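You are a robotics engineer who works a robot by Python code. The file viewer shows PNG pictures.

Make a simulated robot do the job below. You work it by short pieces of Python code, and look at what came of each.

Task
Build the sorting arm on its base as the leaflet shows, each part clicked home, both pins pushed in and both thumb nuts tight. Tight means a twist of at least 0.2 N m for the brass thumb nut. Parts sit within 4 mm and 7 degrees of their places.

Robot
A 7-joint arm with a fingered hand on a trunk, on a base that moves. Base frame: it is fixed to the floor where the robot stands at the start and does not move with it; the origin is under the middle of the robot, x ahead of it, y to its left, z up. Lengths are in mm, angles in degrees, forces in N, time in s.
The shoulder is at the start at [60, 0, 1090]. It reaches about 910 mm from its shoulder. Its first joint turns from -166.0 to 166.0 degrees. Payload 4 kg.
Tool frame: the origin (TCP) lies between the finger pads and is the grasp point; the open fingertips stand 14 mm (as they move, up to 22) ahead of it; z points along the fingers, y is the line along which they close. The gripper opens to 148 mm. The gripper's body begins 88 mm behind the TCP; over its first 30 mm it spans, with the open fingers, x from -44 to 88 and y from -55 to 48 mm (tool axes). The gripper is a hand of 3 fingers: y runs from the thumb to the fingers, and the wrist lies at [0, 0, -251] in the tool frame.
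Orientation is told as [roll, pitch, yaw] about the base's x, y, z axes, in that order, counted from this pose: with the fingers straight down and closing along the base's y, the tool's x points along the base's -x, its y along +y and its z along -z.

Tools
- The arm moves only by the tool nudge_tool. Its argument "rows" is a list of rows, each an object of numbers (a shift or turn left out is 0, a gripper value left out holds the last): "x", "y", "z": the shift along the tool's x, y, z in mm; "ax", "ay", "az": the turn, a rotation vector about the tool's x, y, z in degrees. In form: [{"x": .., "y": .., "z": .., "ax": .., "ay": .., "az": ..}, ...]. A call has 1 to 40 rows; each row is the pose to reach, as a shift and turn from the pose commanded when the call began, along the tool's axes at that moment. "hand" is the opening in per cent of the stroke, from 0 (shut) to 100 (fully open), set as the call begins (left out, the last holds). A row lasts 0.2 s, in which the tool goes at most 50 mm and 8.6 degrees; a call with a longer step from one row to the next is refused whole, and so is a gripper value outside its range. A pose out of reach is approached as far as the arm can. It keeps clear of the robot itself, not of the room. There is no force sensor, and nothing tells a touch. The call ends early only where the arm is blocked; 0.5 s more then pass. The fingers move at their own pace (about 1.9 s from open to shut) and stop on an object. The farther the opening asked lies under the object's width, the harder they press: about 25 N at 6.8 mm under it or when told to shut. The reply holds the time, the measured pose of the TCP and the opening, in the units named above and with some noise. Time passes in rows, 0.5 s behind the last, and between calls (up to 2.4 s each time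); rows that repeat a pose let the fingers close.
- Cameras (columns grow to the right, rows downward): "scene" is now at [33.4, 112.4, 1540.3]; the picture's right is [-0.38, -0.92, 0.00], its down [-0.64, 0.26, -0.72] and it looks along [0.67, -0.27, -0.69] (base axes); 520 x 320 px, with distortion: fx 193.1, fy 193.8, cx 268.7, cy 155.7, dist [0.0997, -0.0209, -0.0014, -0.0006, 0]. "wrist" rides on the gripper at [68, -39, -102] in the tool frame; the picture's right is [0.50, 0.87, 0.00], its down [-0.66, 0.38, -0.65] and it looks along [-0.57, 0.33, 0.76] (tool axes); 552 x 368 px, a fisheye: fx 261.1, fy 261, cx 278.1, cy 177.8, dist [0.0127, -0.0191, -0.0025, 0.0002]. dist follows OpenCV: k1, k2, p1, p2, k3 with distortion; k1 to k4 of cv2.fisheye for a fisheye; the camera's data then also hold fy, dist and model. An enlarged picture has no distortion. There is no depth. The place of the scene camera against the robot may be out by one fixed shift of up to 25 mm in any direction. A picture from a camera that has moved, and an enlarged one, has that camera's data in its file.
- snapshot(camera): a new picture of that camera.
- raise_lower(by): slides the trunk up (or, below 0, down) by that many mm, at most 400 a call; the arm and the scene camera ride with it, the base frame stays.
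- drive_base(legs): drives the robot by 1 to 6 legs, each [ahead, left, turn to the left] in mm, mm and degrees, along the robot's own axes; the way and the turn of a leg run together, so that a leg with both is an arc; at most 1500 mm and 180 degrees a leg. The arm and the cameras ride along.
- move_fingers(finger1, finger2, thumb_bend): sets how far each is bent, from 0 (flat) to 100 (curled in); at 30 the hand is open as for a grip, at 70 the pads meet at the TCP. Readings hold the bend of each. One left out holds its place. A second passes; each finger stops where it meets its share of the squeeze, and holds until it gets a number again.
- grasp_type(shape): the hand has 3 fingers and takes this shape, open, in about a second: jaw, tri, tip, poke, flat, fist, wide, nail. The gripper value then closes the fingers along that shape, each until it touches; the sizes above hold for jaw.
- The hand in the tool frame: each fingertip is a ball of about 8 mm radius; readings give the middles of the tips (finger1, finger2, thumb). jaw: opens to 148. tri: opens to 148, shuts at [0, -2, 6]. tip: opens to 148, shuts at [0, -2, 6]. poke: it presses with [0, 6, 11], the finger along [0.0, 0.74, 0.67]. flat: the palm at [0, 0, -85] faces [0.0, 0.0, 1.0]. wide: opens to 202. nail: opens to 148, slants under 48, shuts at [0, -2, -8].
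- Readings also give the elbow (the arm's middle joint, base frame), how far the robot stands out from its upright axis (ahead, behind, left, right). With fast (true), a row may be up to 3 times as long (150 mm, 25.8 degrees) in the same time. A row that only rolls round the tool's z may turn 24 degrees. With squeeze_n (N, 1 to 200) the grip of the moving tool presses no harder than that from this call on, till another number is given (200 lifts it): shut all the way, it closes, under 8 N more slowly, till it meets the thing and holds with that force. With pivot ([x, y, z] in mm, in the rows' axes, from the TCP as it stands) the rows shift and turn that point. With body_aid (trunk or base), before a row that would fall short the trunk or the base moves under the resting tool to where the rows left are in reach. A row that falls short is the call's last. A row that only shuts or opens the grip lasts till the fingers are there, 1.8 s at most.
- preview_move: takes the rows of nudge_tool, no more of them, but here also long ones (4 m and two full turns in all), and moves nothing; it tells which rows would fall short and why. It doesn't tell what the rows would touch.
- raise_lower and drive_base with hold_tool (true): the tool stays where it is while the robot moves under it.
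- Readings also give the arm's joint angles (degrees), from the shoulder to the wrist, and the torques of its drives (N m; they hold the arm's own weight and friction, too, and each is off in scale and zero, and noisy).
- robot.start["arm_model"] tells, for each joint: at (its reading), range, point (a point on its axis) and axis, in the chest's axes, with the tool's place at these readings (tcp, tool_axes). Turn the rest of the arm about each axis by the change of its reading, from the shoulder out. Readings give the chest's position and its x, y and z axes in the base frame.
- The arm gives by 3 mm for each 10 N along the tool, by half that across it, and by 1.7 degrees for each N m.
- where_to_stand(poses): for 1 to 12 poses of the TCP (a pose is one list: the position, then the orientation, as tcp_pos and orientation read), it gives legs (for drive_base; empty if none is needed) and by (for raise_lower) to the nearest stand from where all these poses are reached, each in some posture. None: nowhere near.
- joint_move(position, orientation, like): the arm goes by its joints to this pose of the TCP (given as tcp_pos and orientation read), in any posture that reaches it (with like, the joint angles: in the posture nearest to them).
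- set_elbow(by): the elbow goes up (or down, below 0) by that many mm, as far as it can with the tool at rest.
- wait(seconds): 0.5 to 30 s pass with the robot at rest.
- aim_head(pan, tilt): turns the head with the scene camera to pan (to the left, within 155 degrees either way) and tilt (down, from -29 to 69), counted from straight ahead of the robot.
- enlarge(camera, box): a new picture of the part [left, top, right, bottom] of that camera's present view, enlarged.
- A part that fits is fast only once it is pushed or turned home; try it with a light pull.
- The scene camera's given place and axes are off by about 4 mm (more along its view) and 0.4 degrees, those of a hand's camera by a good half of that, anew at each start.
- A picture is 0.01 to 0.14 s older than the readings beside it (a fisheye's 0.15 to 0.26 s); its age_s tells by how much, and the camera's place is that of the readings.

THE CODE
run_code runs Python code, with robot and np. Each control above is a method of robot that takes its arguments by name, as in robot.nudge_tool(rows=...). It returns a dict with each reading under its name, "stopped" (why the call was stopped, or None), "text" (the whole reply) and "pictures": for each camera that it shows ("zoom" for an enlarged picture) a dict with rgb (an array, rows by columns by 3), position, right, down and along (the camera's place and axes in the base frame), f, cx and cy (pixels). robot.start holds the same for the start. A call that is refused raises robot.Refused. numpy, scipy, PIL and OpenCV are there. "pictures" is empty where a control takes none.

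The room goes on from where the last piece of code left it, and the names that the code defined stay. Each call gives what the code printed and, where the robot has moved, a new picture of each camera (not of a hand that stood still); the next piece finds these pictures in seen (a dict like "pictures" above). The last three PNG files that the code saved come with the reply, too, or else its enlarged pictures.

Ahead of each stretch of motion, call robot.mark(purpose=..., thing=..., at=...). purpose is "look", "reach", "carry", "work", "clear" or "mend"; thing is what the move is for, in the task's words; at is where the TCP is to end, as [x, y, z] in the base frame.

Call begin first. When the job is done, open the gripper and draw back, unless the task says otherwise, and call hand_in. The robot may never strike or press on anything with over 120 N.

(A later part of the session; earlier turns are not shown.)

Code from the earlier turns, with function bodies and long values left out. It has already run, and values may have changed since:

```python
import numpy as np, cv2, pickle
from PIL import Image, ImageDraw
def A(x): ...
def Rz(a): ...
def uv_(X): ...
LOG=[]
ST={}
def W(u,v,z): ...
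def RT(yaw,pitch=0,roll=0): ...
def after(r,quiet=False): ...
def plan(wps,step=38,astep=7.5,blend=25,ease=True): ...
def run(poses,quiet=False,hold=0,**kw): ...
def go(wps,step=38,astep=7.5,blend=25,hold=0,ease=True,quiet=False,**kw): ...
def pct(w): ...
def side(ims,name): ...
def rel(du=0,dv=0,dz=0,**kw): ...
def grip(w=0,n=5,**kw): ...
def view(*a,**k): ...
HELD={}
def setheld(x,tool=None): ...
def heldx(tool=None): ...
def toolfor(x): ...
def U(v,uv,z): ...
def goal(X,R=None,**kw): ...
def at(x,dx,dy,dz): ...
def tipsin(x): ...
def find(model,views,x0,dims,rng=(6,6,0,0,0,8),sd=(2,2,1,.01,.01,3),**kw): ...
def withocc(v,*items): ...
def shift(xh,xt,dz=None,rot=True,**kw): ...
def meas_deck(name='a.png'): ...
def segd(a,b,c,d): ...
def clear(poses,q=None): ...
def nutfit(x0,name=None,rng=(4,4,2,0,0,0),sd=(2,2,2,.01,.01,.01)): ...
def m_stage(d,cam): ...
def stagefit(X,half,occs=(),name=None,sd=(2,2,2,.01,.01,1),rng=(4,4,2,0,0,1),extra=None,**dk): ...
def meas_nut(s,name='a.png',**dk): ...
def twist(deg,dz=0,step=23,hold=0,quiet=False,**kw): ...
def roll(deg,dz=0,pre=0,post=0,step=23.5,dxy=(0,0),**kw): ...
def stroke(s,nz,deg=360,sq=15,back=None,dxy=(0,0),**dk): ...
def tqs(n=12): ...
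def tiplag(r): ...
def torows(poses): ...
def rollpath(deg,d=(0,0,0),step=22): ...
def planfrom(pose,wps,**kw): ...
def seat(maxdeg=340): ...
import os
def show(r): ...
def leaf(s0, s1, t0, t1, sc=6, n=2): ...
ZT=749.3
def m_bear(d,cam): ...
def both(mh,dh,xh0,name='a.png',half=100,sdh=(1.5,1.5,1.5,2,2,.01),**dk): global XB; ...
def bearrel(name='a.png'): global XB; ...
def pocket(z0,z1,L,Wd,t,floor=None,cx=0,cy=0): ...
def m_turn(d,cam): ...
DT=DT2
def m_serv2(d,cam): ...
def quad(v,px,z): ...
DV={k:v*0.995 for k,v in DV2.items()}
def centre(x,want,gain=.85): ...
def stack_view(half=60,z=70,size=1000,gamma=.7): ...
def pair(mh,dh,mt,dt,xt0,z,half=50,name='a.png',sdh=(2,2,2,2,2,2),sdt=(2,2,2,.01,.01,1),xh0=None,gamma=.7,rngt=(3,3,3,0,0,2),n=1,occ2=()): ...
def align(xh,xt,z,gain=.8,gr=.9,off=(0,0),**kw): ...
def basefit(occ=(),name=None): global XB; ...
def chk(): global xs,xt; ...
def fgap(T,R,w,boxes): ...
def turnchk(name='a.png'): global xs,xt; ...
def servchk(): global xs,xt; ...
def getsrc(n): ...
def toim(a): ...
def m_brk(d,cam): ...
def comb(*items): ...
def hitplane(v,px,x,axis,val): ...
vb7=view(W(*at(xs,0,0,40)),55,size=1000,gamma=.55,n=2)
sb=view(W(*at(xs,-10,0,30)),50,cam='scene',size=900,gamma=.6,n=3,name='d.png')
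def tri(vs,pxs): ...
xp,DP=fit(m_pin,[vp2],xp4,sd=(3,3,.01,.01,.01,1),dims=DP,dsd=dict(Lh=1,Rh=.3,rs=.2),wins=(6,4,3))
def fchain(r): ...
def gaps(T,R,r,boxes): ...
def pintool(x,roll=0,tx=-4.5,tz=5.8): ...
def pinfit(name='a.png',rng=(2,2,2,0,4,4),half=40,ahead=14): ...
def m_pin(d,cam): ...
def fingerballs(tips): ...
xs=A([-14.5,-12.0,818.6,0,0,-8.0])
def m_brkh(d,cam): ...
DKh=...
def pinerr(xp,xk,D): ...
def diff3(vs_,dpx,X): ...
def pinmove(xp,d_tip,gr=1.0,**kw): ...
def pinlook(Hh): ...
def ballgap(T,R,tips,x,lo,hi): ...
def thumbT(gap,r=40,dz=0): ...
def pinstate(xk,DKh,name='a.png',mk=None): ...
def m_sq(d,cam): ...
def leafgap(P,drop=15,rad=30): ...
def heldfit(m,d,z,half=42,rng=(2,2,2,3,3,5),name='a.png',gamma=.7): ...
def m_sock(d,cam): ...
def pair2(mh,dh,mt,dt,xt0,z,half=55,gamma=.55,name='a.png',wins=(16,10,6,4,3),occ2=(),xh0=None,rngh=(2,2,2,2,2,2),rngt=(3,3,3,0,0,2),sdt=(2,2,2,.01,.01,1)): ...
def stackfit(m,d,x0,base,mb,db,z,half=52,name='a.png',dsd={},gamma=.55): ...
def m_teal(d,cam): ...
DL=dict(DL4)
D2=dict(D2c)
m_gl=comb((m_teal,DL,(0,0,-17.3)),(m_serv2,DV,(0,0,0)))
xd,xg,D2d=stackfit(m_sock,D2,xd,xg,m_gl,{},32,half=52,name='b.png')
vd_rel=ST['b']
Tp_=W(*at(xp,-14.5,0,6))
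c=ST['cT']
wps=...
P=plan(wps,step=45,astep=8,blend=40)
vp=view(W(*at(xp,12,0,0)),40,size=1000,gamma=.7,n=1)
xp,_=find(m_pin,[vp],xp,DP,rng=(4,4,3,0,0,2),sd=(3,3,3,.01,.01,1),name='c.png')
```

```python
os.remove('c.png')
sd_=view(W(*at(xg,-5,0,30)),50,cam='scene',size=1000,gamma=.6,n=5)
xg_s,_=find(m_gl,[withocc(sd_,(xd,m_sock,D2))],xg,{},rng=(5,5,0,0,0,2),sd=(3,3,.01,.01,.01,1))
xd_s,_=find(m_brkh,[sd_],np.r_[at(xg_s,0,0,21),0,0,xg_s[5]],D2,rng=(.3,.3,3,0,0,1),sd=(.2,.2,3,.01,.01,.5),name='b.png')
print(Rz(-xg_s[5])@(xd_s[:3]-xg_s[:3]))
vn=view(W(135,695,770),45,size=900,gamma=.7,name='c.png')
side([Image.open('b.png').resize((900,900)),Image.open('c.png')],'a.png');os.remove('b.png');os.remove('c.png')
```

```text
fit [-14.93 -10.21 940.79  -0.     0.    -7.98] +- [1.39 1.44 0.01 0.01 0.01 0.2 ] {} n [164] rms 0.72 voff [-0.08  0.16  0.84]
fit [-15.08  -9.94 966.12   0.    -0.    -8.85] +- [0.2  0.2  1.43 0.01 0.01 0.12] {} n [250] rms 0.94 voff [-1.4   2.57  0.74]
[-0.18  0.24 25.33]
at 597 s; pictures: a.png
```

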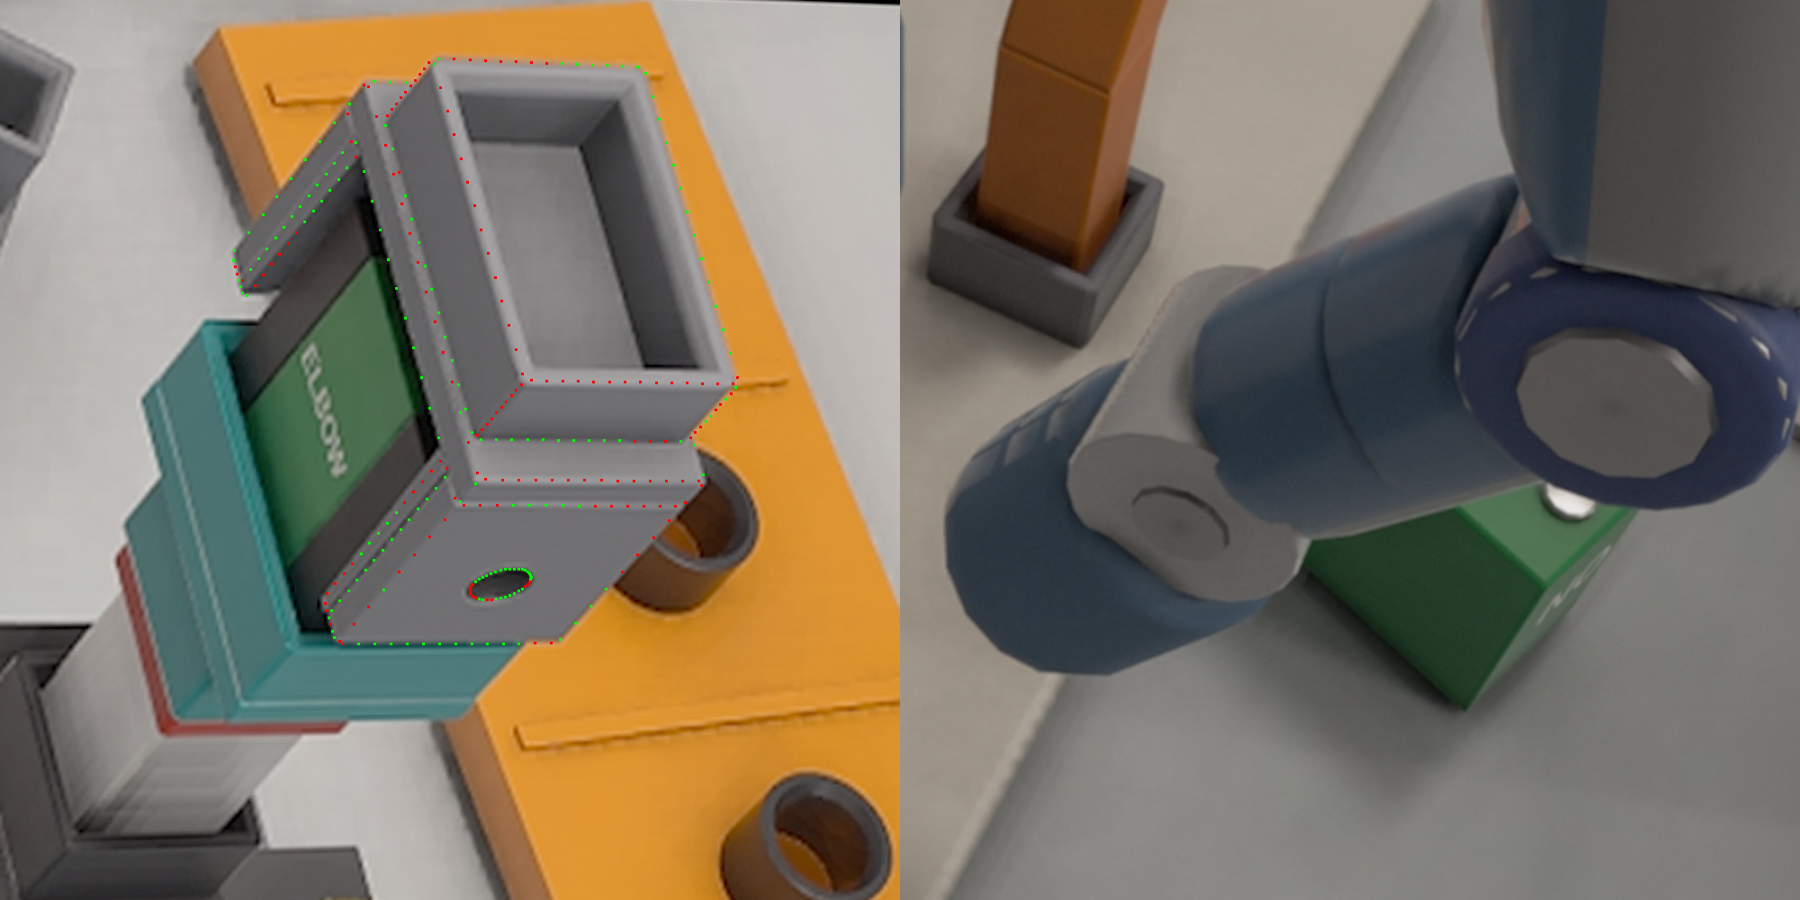

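```python
def m_j2(d,cam): return comb((m_teal,DL,(0,0,-d['zs'])),(m_serv2,DV,(0,0,0)),(m_brkh,D2,(0,0,d['zb'])))({},cam)
def m_j1(d,cam): return comb((m_turn,DT,(0,0,-d['zs'])),(m_serv2,DV,(0,0,0)),(m_brkh,DKh,(0,0,d['zb'])))({},cam)
x_,dj=find(m_j2,[sd_],xg_s,dict(zs=17.3,zb=21),rng=(2,2,0,0,0,1),sd=(3,3,.01,.01,.01,1),dsd=dict(zs=.01,zb=3),name='b.png')
x_,dj=find(m_j1,[sb],xs,dict(zs=13.6,zb=21),rng=(4,4,0,0,0,1),sd=(3,3,.01,.01,.01,1),dsd=dict(zs=.01,zb=3),name='c.png')
x_,dj=find(m_j2,[vd_rel],xg,dict(zs=17.3,zb=21),rng=(1,1,1,0,0,1),sd=(3,3,3,.01,.01,1),dsd=dict(zs=.01,zb=3))
x_,dj=find(m_j1,[vb7],xs,dict(zs=13.6,zb=21),rng=(2,2,2,0,0,1),sd=(3,3,3,.01,.01,1),dsd=dict(zs=.01,zb=3))
side([Image.open('b.png').resize((900,900)),Image.open('c.png')],'a.png');os.remove('b.png');os.remove('c.png')
print(U(vn,(565,710),ZT),U(vn,(405,575),ZT),U(vn,(640,585),779))
```

```text
fit [-15.85  -8.88 940.79  -0.     0.    -8.82] +- [1.36 1.38 0.01 0.01 0.01 0.11] {'zs': 17.3, 'zb': 21.68} n [425] rms 0.93 voff [-0.29  0.54  3.26]
fit [-14.75 -10.41 818.6    0.    -0.    -8.35] +- [1.36 1.39 0.01 0.01 0.01 0.11] {'zs': 13.6, 'zb': 21.59} n [491] rms 0.91 voff [-0.16  0.29  2.13]
fit [-15.05 -12.15 941.5   -0.     0.    -8.82] +- [0.05 0.09 0.26 0.01 0.01 0.09] {'zs': 17.3, 'zb': 21.69} n [388] rms 0.67
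fit [-14.27 -11.23 818.87   0.     0.    -8.66] +- [0.03 0.08 0.26 0.01 0.01 0.12] {'zs': 13.6, 'zb': 20.96} n [434] rms 0.79
[112.59 704.24 749.3 ] [133.91 696.98 749.3 ] [113.87 707.37 779.  ]
at 597 s; pictures: a.png
```

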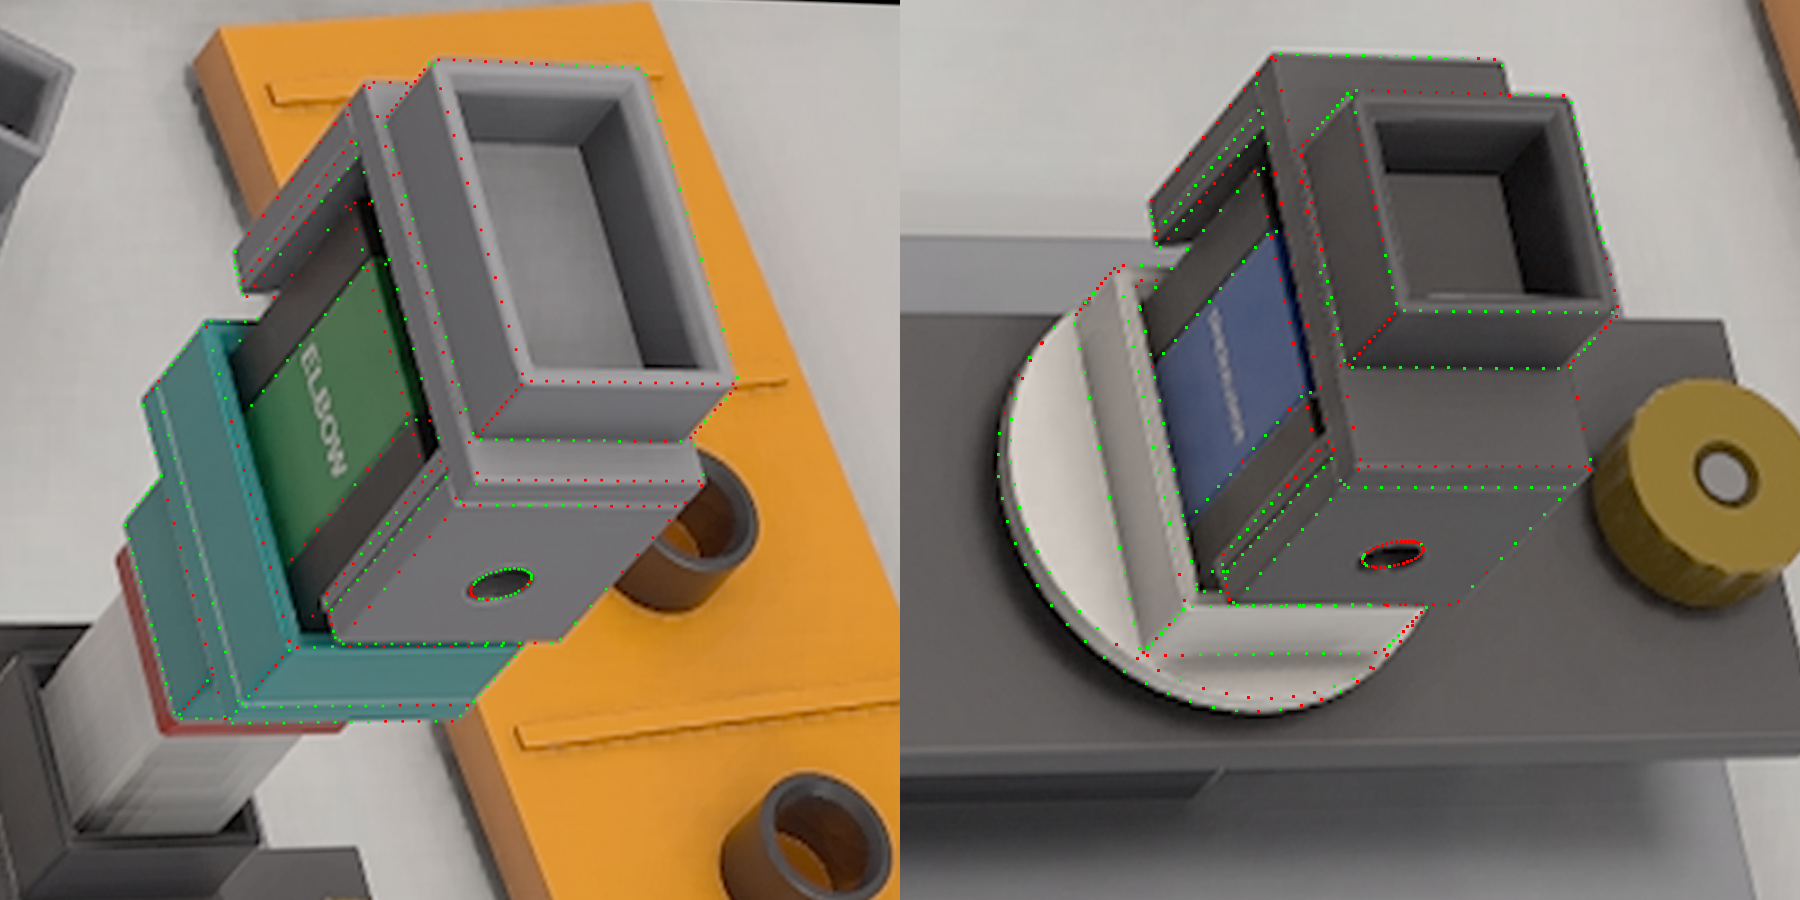

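```python
goal(at(xp,-14.5,0,6.8),step=16,hold=3)
vp=view(W(*at(xp,12,0,0)),40,size=1000,gamma=.7,n=1)
xp,_=find(m_pin,[vp],xp,DP,rng=(3,3,3,0,0,1),sd=(3,3,3,.01,.01,1),name='a.png')
print(tipsin(xp));dg=centre(xp,(-14.5,0,6.4),gain=.8);print(dg)
```

```text
t598 uvz [172.14 730.61 774.1 ] rpy [  0.     0.17 -89.99] err [ 1.19  2.06 -0.12] [ 0.17 -0.    0.01] w 29.7 q [-41  79  10  47 -12  55  50] elb [ -18  512 1179] chest z 1151.5
fit [186.25 731.55 768.03   0.     0.    -0.24] +- [0.13 0.17 0.27 0.01 0.01 0.09] {} n [148] rms 0.54
[[ -3.    19.67   0.24]
 [ -2.73 -19.73  -0.28]
 [-36.92  -0.67  -0.02]]
tcp in part [-14.11  -0.99   6.08]
[-0.31  0.8   0.32]
at 598 s; pictures: scene, wrist, a.png
```

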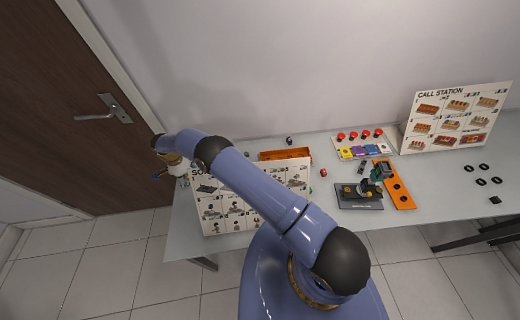

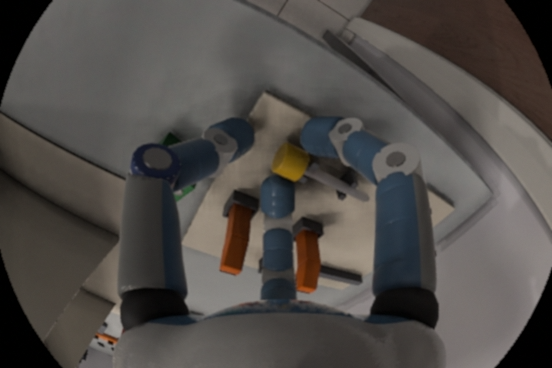

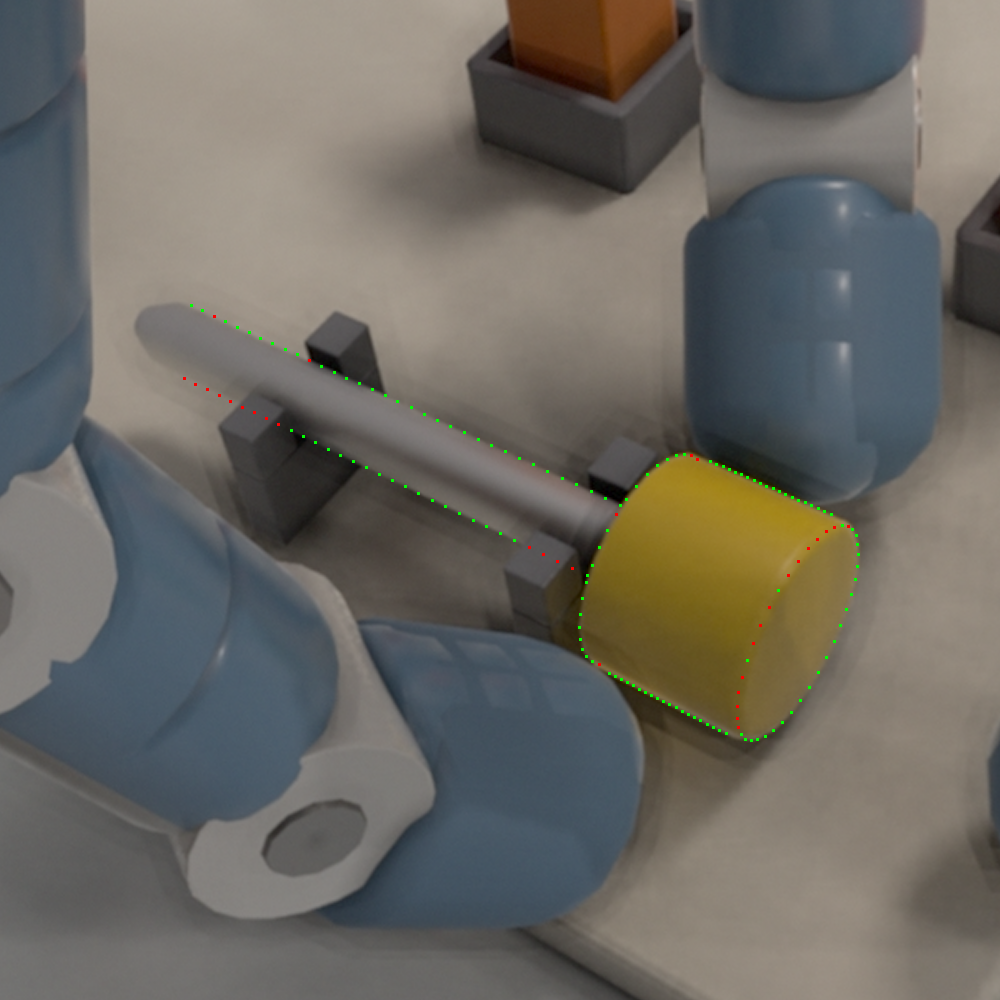

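```python
import inspect
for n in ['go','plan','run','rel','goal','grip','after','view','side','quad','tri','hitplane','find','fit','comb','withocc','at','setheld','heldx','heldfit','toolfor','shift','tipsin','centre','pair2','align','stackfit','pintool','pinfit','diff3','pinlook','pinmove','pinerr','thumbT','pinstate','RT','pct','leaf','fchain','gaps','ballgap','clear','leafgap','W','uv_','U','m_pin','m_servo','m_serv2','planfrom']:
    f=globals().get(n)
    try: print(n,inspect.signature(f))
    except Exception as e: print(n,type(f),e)
print(ST.keys() if hasattr(ST,'keys') else ST)
print(xp,DP)
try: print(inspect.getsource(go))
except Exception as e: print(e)
leaf(.21,.42,.68,.99,7)
```

```text
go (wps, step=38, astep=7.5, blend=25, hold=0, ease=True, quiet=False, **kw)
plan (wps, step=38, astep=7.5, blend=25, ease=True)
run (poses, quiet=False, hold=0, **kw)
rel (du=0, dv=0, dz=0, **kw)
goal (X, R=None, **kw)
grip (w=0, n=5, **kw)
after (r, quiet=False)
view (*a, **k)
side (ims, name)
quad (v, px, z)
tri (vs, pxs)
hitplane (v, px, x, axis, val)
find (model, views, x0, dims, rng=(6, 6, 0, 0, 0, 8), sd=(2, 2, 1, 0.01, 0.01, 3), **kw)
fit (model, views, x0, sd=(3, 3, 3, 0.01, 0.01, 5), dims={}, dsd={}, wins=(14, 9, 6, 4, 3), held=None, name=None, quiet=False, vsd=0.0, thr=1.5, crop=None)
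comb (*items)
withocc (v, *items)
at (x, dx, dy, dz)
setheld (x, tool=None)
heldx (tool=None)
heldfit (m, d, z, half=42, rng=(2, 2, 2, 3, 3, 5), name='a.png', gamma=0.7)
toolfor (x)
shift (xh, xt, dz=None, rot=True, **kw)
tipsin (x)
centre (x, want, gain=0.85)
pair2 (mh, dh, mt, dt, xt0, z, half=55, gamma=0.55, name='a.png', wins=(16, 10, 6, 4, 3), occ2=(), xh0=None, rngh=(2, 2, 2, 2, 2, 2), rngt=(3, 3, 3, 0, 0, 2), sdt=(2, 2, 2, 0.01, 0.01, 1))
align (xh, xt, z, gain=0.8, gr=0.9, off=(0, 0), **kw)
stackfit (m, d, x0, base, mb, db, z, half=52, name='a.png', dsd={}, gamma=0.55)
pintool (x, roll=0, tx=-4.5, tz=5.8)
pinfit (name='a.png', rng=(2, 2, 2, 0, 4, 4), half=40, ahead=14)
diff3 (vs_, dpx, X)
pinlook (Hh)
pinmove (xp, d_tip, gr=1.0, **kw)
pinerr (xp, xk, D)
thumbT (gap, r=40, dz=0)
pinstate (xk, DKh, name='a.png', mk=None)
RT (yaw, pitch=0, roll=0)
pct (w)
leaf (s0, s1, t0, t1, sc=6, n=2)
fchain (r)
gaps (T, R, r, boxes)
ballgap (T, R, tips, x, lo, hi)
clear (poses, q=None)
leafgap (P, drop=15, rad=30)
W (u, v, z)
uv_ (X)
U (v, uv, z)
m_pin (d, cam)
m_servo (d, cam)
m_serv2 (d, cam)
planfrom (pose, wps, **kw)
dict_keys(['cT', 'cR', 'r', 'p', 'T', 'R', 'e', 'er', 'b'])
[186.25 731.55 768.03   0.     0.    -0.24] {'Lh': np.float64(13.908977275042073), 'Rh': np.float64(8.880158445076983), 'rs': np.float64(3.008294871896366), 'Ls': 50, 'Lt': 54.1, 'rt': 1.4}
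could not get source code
at 598 s; pictures: 1988_zoom.png, 1989_zoom.png
```

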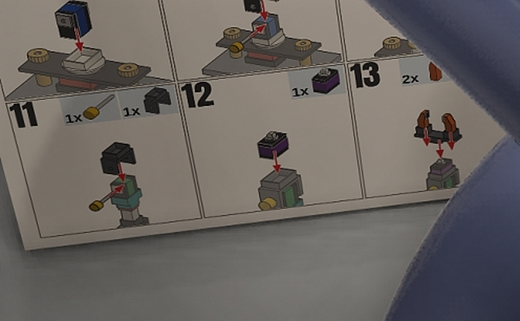

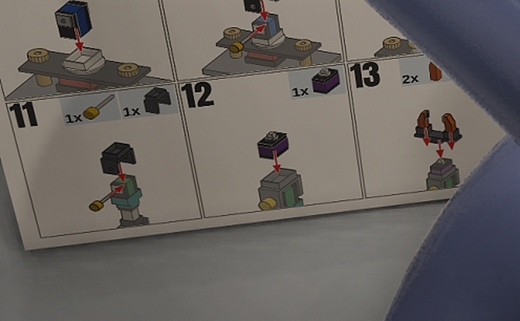

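```python
import dis
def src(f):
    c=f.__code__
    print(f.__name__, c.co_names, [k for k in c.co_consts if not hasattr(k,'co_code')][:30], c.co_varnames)
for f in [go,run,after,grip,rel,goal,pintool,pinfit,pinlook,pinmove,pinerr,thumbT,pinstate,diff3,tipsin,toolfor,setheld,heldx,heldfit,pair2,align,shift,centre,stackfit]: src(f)
v1=view(W(186,731,768),60,'wrist',name='a.png')
s=robot.snapshot(camera='scene')
from PIL import Image
Image.fromarray(s['pictures']['scene']['rgb']).resize((1040,640)).save('b.png')
print(uv_(ST['T']),ST['T'])
```

```text
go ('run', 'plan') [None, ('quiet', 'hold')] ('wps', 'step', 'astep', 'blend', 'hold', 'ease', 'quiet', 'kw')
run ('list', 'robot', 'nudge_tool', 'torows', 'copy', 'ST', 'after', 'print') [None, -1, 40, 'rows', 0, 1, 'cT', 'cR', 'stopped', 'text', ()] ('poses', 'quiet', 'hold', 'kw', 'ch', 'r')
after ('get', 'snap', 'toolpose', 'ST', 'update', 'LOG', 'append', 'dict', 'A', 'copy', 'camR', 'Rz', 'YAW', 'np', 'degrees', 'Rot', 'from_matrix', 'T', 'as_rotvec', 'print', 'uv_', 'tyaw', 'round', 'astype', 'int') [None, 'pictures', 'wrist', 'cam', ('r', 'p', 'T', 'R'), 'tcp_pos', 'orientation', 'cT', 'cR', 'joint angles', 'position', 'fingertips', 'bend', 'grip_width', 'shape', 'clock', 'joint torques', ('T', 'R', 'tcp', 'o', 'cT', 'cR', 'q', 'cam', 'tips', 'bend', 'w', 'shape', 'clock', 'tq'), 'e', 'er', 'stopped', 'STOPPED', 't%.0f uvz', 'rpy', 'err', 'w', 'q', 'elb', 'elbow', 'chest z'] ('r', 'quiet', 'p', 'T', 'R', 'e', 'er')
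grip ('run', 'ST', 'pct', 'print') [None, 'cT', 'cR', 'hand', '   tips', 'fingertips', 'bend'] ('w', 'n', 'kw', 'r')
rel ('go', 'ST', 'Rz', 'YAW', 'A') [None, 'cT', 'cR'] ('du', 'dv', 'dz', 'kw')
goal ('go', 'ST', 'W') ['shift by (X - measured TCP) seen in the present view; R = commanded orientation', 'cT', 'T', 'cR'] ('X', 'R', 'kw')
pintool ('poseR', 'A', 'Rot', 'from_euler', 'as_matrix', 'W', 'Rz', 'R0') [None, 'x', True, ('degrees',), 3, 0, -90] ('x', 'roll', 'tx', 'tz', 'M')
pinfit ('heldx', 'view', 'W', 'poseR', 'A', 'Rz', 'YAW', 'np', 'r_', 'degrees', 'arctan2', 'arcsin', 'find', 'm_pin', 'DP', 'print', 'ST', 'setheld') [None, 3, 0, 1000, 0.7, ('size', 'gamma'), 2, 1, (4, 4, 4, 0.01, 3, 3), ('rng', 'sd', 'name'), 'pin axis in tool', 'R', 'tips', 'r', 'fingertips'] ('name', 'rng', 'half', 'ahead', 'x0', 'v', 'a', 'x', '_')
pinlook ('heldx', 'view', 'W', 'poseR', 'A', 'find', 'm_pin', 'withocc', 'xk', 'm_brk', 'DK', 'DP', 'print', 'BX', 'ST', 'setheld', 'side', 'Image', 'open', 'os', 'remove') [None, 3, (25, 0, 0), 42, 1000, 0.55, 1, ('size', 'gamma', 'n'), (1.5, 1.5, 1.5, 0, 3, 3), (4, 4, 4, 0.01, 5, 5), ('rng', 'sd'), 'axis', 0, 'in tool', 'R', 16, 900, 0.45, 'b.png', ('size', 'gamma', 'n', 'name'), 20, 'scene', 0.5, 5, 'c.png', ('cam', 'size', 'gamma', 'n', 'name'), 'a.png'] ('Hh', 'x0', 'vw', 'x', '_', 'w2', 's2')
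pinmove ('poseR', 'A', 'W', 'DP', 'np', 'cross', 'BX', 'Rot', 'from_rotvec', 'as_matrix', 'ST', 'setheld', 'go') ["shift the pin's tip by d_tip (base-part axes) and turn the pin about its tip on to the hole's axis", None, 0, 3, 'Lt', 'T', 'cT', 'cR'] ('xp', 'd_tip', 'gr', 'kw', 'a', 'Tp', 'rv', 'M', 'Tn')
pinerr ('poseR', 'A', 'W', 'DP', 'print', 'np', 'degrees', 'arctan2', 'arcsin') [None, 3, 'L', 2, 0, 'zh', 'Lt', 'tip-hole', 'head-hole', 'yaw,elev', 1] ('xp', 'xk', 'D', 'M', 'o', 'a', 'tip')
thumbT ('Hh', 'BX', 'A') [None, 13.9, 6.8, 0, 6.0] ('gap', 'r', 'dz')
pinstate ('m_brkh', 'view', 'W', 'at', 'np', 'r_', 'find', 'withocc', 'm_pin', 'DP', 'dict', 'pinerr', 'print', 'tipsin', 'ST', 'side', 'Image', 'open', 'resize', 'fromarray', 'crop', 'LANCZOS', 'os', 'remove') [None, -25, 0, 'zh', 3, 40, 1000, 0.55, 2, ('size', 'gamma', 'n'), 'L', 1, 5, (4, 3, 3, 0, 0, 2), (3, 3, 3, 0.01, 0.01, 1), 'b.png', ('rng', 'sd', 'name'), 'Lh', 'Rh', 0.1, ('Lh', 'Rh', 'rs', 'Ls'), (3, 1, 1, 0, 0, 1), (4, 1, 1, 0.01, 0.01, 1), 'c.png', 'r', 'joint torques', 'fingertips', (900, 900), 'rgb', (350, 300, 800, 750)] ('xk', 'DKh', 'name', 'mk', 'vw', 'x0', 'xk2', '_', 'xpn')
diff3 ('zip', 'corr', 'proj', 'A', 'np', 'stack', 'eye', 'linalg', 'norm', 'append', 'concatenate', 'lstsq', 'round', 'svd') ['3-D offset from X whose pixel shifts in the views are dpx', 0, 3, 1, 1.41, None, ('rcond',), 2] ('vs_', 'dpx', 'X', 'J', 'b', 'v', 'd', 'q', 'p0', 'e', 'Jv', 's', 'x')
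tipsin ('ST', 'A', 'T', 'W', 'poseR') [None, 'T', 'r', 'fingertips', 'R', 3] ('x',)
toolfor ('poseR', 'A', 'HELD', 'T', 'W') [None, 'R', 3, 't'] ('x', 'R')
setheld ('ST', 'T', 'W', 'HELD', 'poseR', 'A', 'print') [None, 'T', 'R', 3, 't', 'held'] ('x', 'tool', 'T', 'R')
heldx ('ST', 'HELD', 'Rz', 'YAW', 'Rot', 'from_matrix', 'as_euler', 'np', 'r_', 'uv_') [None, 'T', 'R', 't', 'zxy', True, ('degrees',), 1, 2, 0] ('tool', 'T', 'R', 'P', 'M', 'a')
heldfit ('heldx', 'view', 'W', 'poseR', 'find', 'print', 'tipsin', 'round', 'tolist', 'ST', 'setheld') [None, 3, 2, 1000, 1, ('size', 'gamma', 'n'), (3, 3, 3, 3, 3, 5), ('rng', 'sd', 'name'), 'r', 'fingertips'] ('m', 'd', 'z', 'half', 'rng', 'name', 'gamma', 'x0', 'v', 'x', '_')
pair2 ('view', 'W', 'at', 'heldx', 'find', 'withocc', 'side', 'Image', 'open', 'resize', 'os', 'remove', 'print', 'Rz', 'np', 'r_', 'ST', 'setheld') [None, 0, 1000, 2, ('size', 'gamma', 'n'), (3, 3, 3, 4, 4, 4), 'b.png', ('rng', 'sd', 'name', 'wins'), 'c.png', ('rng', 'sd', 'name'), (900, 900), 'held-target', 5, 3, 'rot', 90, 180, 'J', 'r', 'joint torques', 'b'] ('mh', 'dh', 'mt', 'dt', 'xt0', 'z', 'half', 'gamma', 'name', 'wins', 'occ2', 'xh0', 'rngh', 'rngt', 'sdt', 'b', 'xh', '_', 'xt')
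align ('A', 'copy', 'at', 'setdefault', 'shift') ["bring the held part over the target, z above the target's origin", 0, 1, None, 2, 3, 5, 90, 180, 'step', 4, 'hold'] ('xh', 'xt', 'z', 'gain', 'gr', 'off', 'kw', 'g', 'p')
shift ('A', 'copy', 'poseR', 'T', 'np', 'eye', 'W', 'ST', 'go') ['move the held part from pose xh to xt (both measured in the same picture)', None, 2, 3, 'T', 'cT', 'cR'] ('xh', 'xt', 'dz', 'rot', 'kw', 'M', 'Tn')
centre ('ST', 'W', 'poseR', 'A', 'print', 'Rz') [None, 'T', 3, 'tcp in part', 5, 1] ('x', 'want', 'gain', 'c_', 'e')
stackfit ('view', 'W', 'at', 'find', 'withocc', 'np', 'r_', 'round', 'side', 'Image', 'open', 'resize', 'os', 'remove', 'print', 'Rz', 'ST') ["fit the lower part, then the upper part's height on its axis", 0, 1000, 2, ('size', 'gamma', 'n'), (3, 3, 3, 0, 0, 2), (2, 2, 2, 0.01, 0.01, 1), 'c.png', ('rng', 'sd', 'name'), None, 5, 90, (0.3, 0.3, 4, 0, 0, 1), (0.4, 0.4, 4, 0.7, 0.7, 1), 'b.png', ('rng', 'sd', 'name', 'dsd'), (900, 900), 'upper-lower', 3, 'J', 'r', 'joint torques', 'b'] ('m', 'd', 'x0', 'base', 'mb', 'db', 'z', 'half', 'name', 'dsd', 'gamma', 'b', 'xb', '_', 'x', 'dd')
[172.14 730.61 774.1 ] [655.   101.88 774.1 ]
at 598 s; pictures: a.png, b.png
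```

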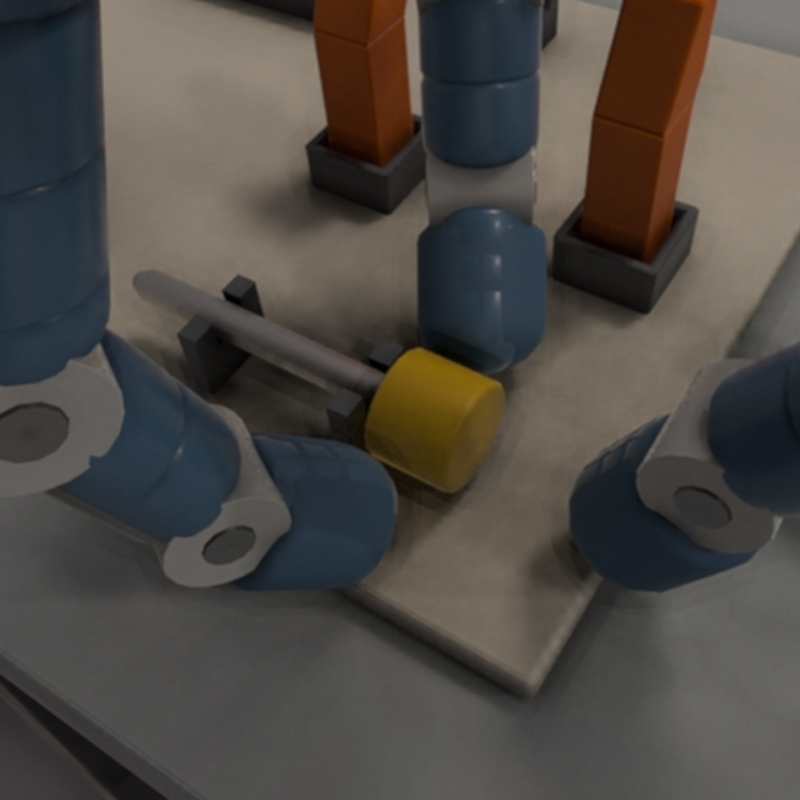

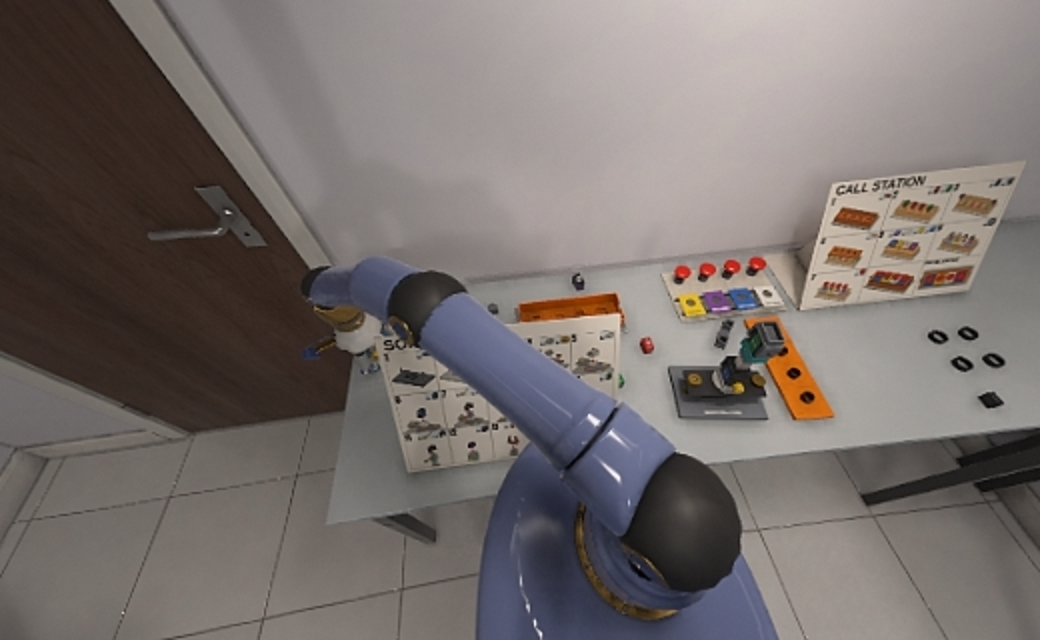

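```python
robot.mark(purpose='work',thing='second pin',at=W(162,730.6,774).tolist())
grip(11,4,squeeze_n=5)
print(tipsin(xp))
v=view(W(186,731,768),45,'wrist',name='a.png')
```

```text
t604 uvz [172.14 730.64 774.19] rpy [  0.01   0.18 -89.99] err [ 1.2   2.08 -0.03] [ 0.18 -0.01  0.01] w 19.0 q [-41  79  10  47 -12  55  50] elb [ -18  512 1179] chest z 1151.5
   tips [[15.0, 7.1, 4.2], [-15.0, 7.1, 5.6], [0.7, -11.0, 3.1]] [66.0, 66.0, 66.0]
[[ -7.07  14.07   2.01]
 [ -6.94 -15.92   0.52]
 [-25.11  -0.31   3.07]]
at 606 s; pictures: scene, wrist, a.png
```

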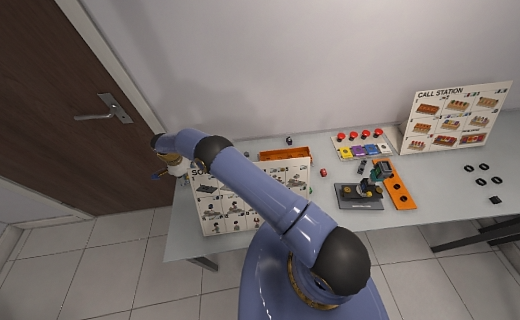

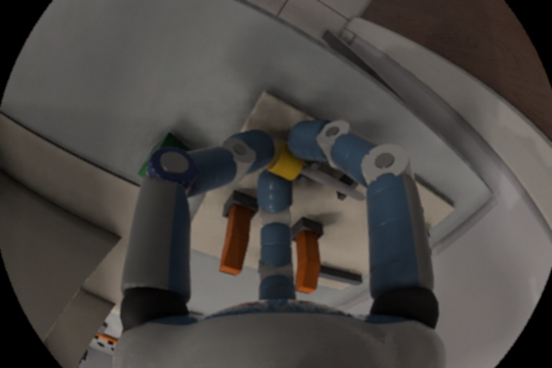

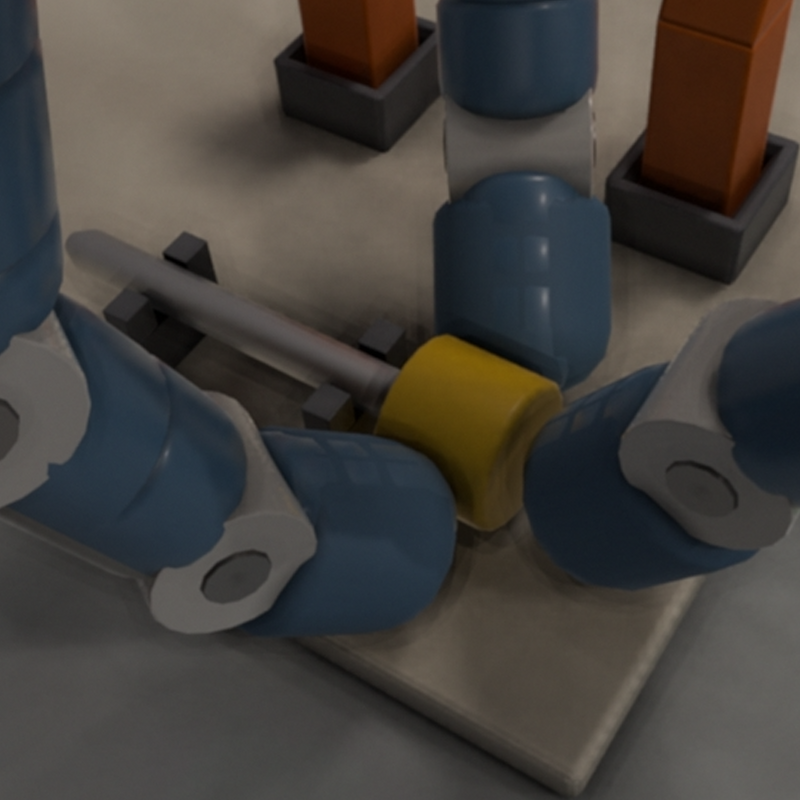

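```python
v=view(W(196,731,768),45,'wrist',size=1000,gamma=0.7)
x1,_=find(m_pin,[v],A(xp)+A([-2,0,0,0,0,0]),DP,rng=(3,2,1,0,2,4),sd=(3,3,.5,.01,1,4),name='a.png')
print(x1,tipsin(x1))
```

```text
fit [183.47 731.51 768.86   0.     1.41  -1.57] +- [0.17 0.24 0.36 0.01 0.6  0.41] {} n [91] rms 0.55
[183.47 731.51 768.86   0.     1.41  -1.57] [[ -4.65  14.02   1.08]
 [ -3.78 -15.97  -0.42]
 [-22.36  -0.78   1.69]]
at 608 s; pictures: a.png
```

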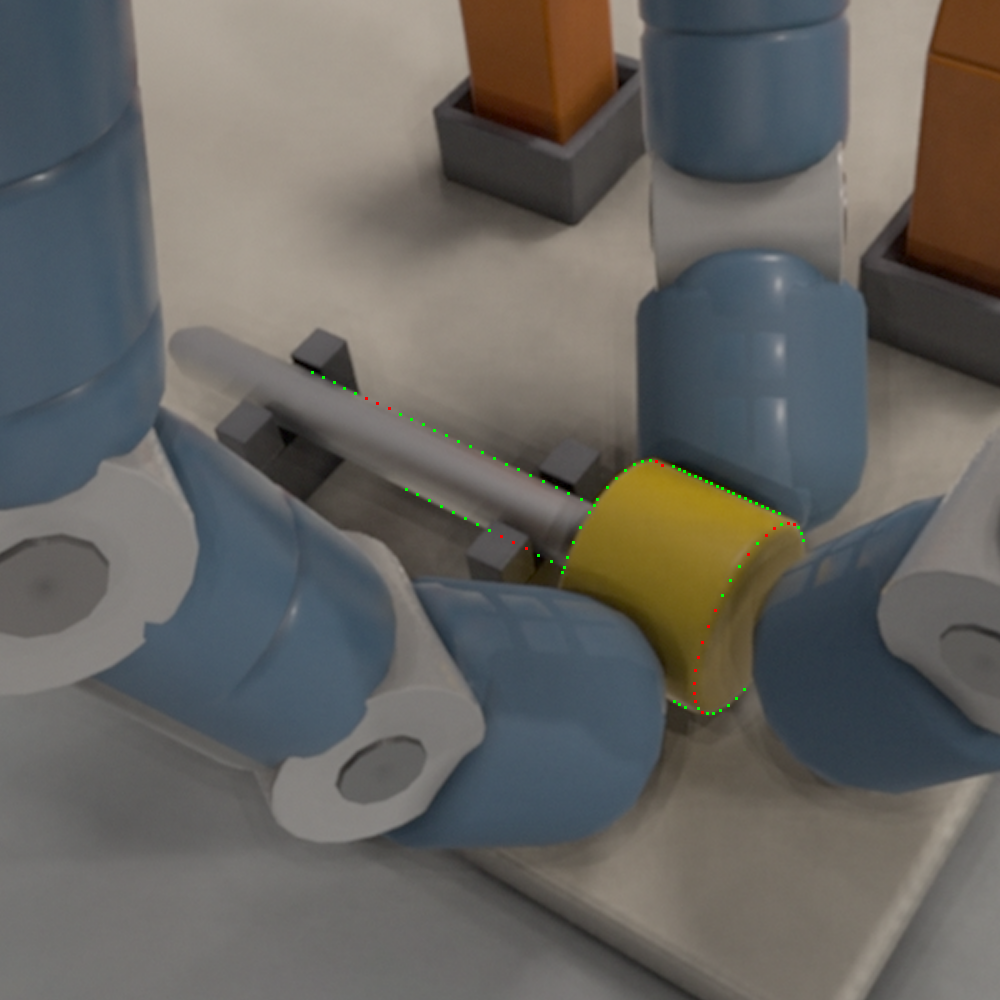

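```python
setheld(x1)
rel(du=-7.5,step=4,hold=2)
v=view(W(190,731,768),45,'wrist',size=1000,gamma=0.7)
x2,_=find(m_pin,[v],heldx(),DP,rng=(3,2,1,0,2,4),sd=(3,3,.5,.01,1,4),name='a.png')
print(x2,tipsin(x2))
```

```text
held [ 0.86 11.33  5.34]
t612 uvz [165.17 729.58 773.44] rpy [ -0.11   0.16 -89.93] err [ 1.73  1.03 -0.79] [0.16 0.11 0.07] w 18.9 q [-41  78  10  50 -12  53  50] elb [ -18  516 1189] chest z 1151.4
fit [176.23 730.93 768.8   -0.02  -0.46  -0.52] +- [0.16 0.24 0.36 0.01 0.54 0.41] {} n [87] rms 0.54
[176.23 730.93 768.8   -0.02  -0.46  -0.52] [[ -5.31  13.43  -0.59]
 [ -5.   -16.37  -0.58]
 [-22.04  -0.85   1.73]]
at 613 s; pictures: scene, wrist, a.png
```

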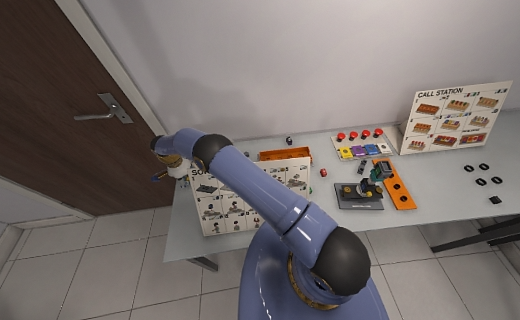

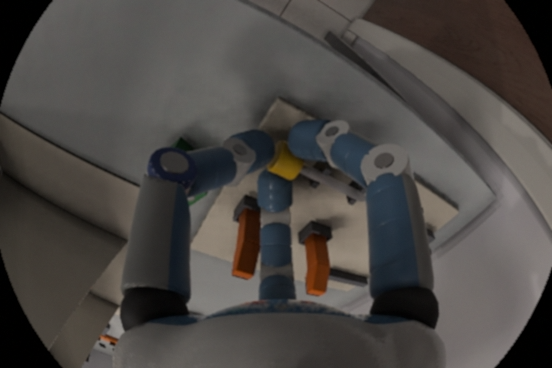

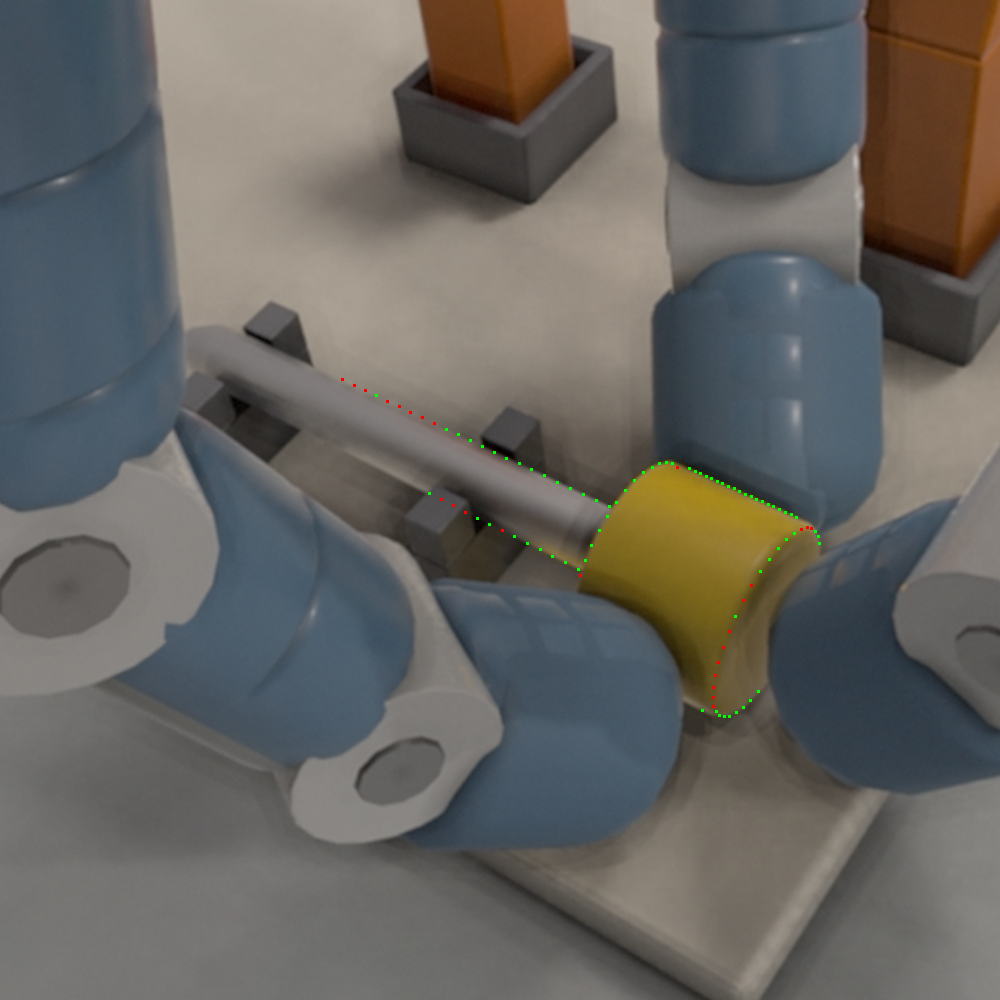

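```python
xr=[176.2,730.9,768.4,0,0,-0.3]
for nm,px in [('f2 post a',(513,407)),('f2 post b',(541,420)),('f2 post c',(513,450)),('f2 post d',(483,437)),('f1 post',(441,486)),('f1 b',(470,500)),('f1 c',(436,533)),('f1 d',(405,520))]:
    print(nm,[np.round(hitplane(v,px,xr,2,z),1) for z in (0,2,4)])
print(ST['cT']-ST['T'],uv_(ST['T']))
print([ (l.get('clock'),l.get('w')) for l in LOG[-3:]])
```

```text
f2 post a [array([19.2, -9.4,  0. ]), array([17.9, -8. ,  2. ]), array([16.6, -6.6,  4. ])]
f2 post b [array([15.9, -9.4,  0. ]), array([14.7, -8. ,  2. ]), array([13.4, -6.6,  4. ])]
f2 post c [array([16., -5.,  0.]), array([14.8, -3.7,  2. ]), array([13.5, -2.3,  4. ])]
f2 post d [array([19.4, -4.9,  0. ]), array([18.1, -3.6,  2. ]), array([16.8, -2.2,  4. ])]
f1 post [array([19.2,  1.9,  0. ]), array([17.9,  3.1,  2. ]), array([16.6,  4.3,  4. ])]
f1 b [array([15.9,  1.9,  0. ]), array([14.6,  3.1,  2. ]), array([13.4,  4.3,  4. ])]
f1 c [array([16.2,  6.5,  0. ]), array([15. ,  7.6,  2. ]), array([13.7,  8.8,  4. ])]
f1 d [array([19.6,  6.8,  0. ]), array([18.3,  7.9,  2. ]), array([17.,  9.,  4.])]
[-1.82 -0.86  0.79] [165.17 729.58 773.44]
[(598.1, 29.7), (603.9, 19.0), (611.6, 18.9)]
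at 613 s; pictures: none, as the robot has not moved
```

```python
Tg=W(*at(xr,-5.6,0,6.2)[:3])
robot.mark(purpose='reach',thing='second pin',at=Tg.tolist())
off=ST['cT']-ST['T']
P=[(ST['cT'],ST['cR'])]*2+plan([(Tg+off*0.5,RT(283))],step=4,astep=5)
run(P,hold=2,hand=pct(26),squeeze_n=15)
v=view(W(190,731,768),45,'wrist',size=1000,gamma=0.7)
x3,_=find(m_pin,[v],xr,DP,rng=(3,2,1,0,4,4),sd=(3,3,.5,.01,3,4),name='a.png')
print(x3,tipsin(x3))
```

```text
t616 uvz [171.11 731.09 773.66] rpy [ -0.09   0.15 -77.13] err [ 1.37  0.68 -1.33] [ 0.12  0.12 -0.13] w 25.9 q [-40  79  12  47 -15  55  38] elb [ -14  513 1181] chest z 1151.5
fit [177.93 730.95 767.32  -0.     1.03  -1.5 ] +- [0.15 0.14 0.26 0.01 0.17 0.1 ] {} n [179] rms 0.59
[177.93 730.95 767.32  -0.     1.03  -1.5 ] [[ -1.35  20.07   0.06]
 [  7.57 -15.94  -0.39]
 [-27.38  -4.87  -0.21]]
at 616 s; pictures: scene, wrist, a.png
```

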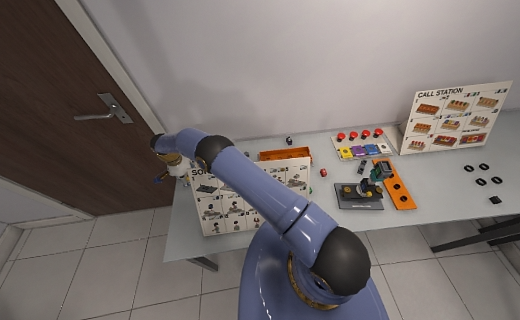

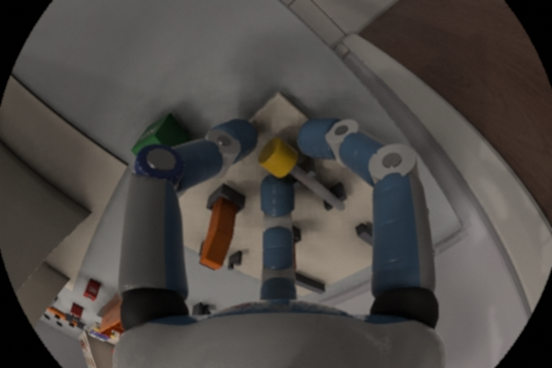

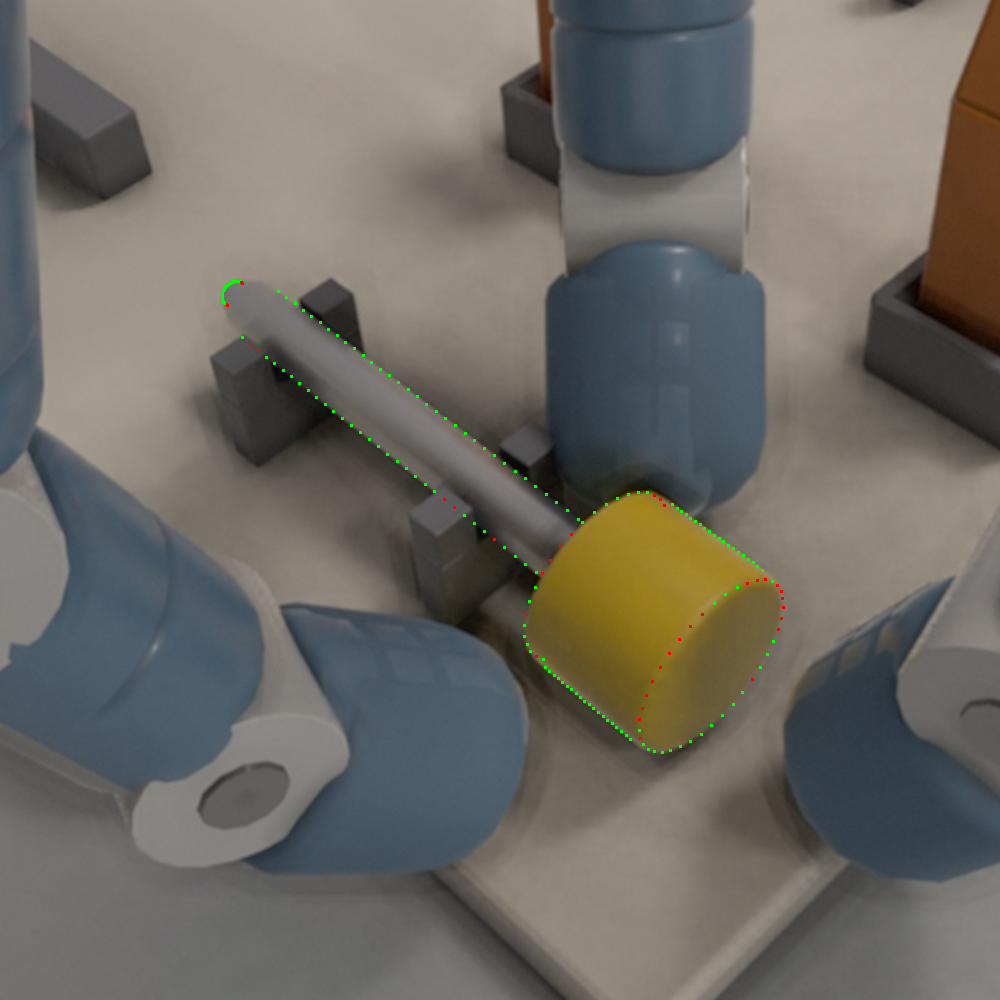

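```python
grip(12,4,squeeze_n=7.5)
v=view(W(190,731,768),45,'wrist',size=1000,gamma=0.7)
x4,_=find(m_pin,[v],x3,DP,rng=(3,2,1.5,0,4,5),sd=(3,3,1,.01,3,4),name='a.png')
print(x4,tipsin(x4))
setheld(x4)
print(HELD['R'][:,0])
```

```text
t618 uvz [171.21 731.09 773.67] rpy [ -0.08   0.15 -77.14] err [ 1.47  0.67 -1.32] [ 0.12  0.11 -0.14] w 17.1 q [-40  79  12  47 -15  55  38] elb [ -14  513 1181] chest z 1151.4
   tips [[12.7, 6.8, 4.7], [-14.0, 7.9, 6.4], [0.3, -13.7, 5.6]] [67.0, 66.0, 66.0]
fit [176.85 731.53 768.28  -0.     1.93  -2.18] +- [0.21 0.2  0.35 0.01 0.19 0.13] {} n [136] rms 0.52
[176.85 731.53 768.28  -0.     1.93  -2.18] [[ -2.38  13.38   0.64]
 [  5.66 -12.11  -0.89]
 [-18.92  -3.91  -0.84]]
held [-0.84  5.61  5.37]
[-0.26  0.97  0.03]
at 618 s; pictures: scene, wrist, a.png
```

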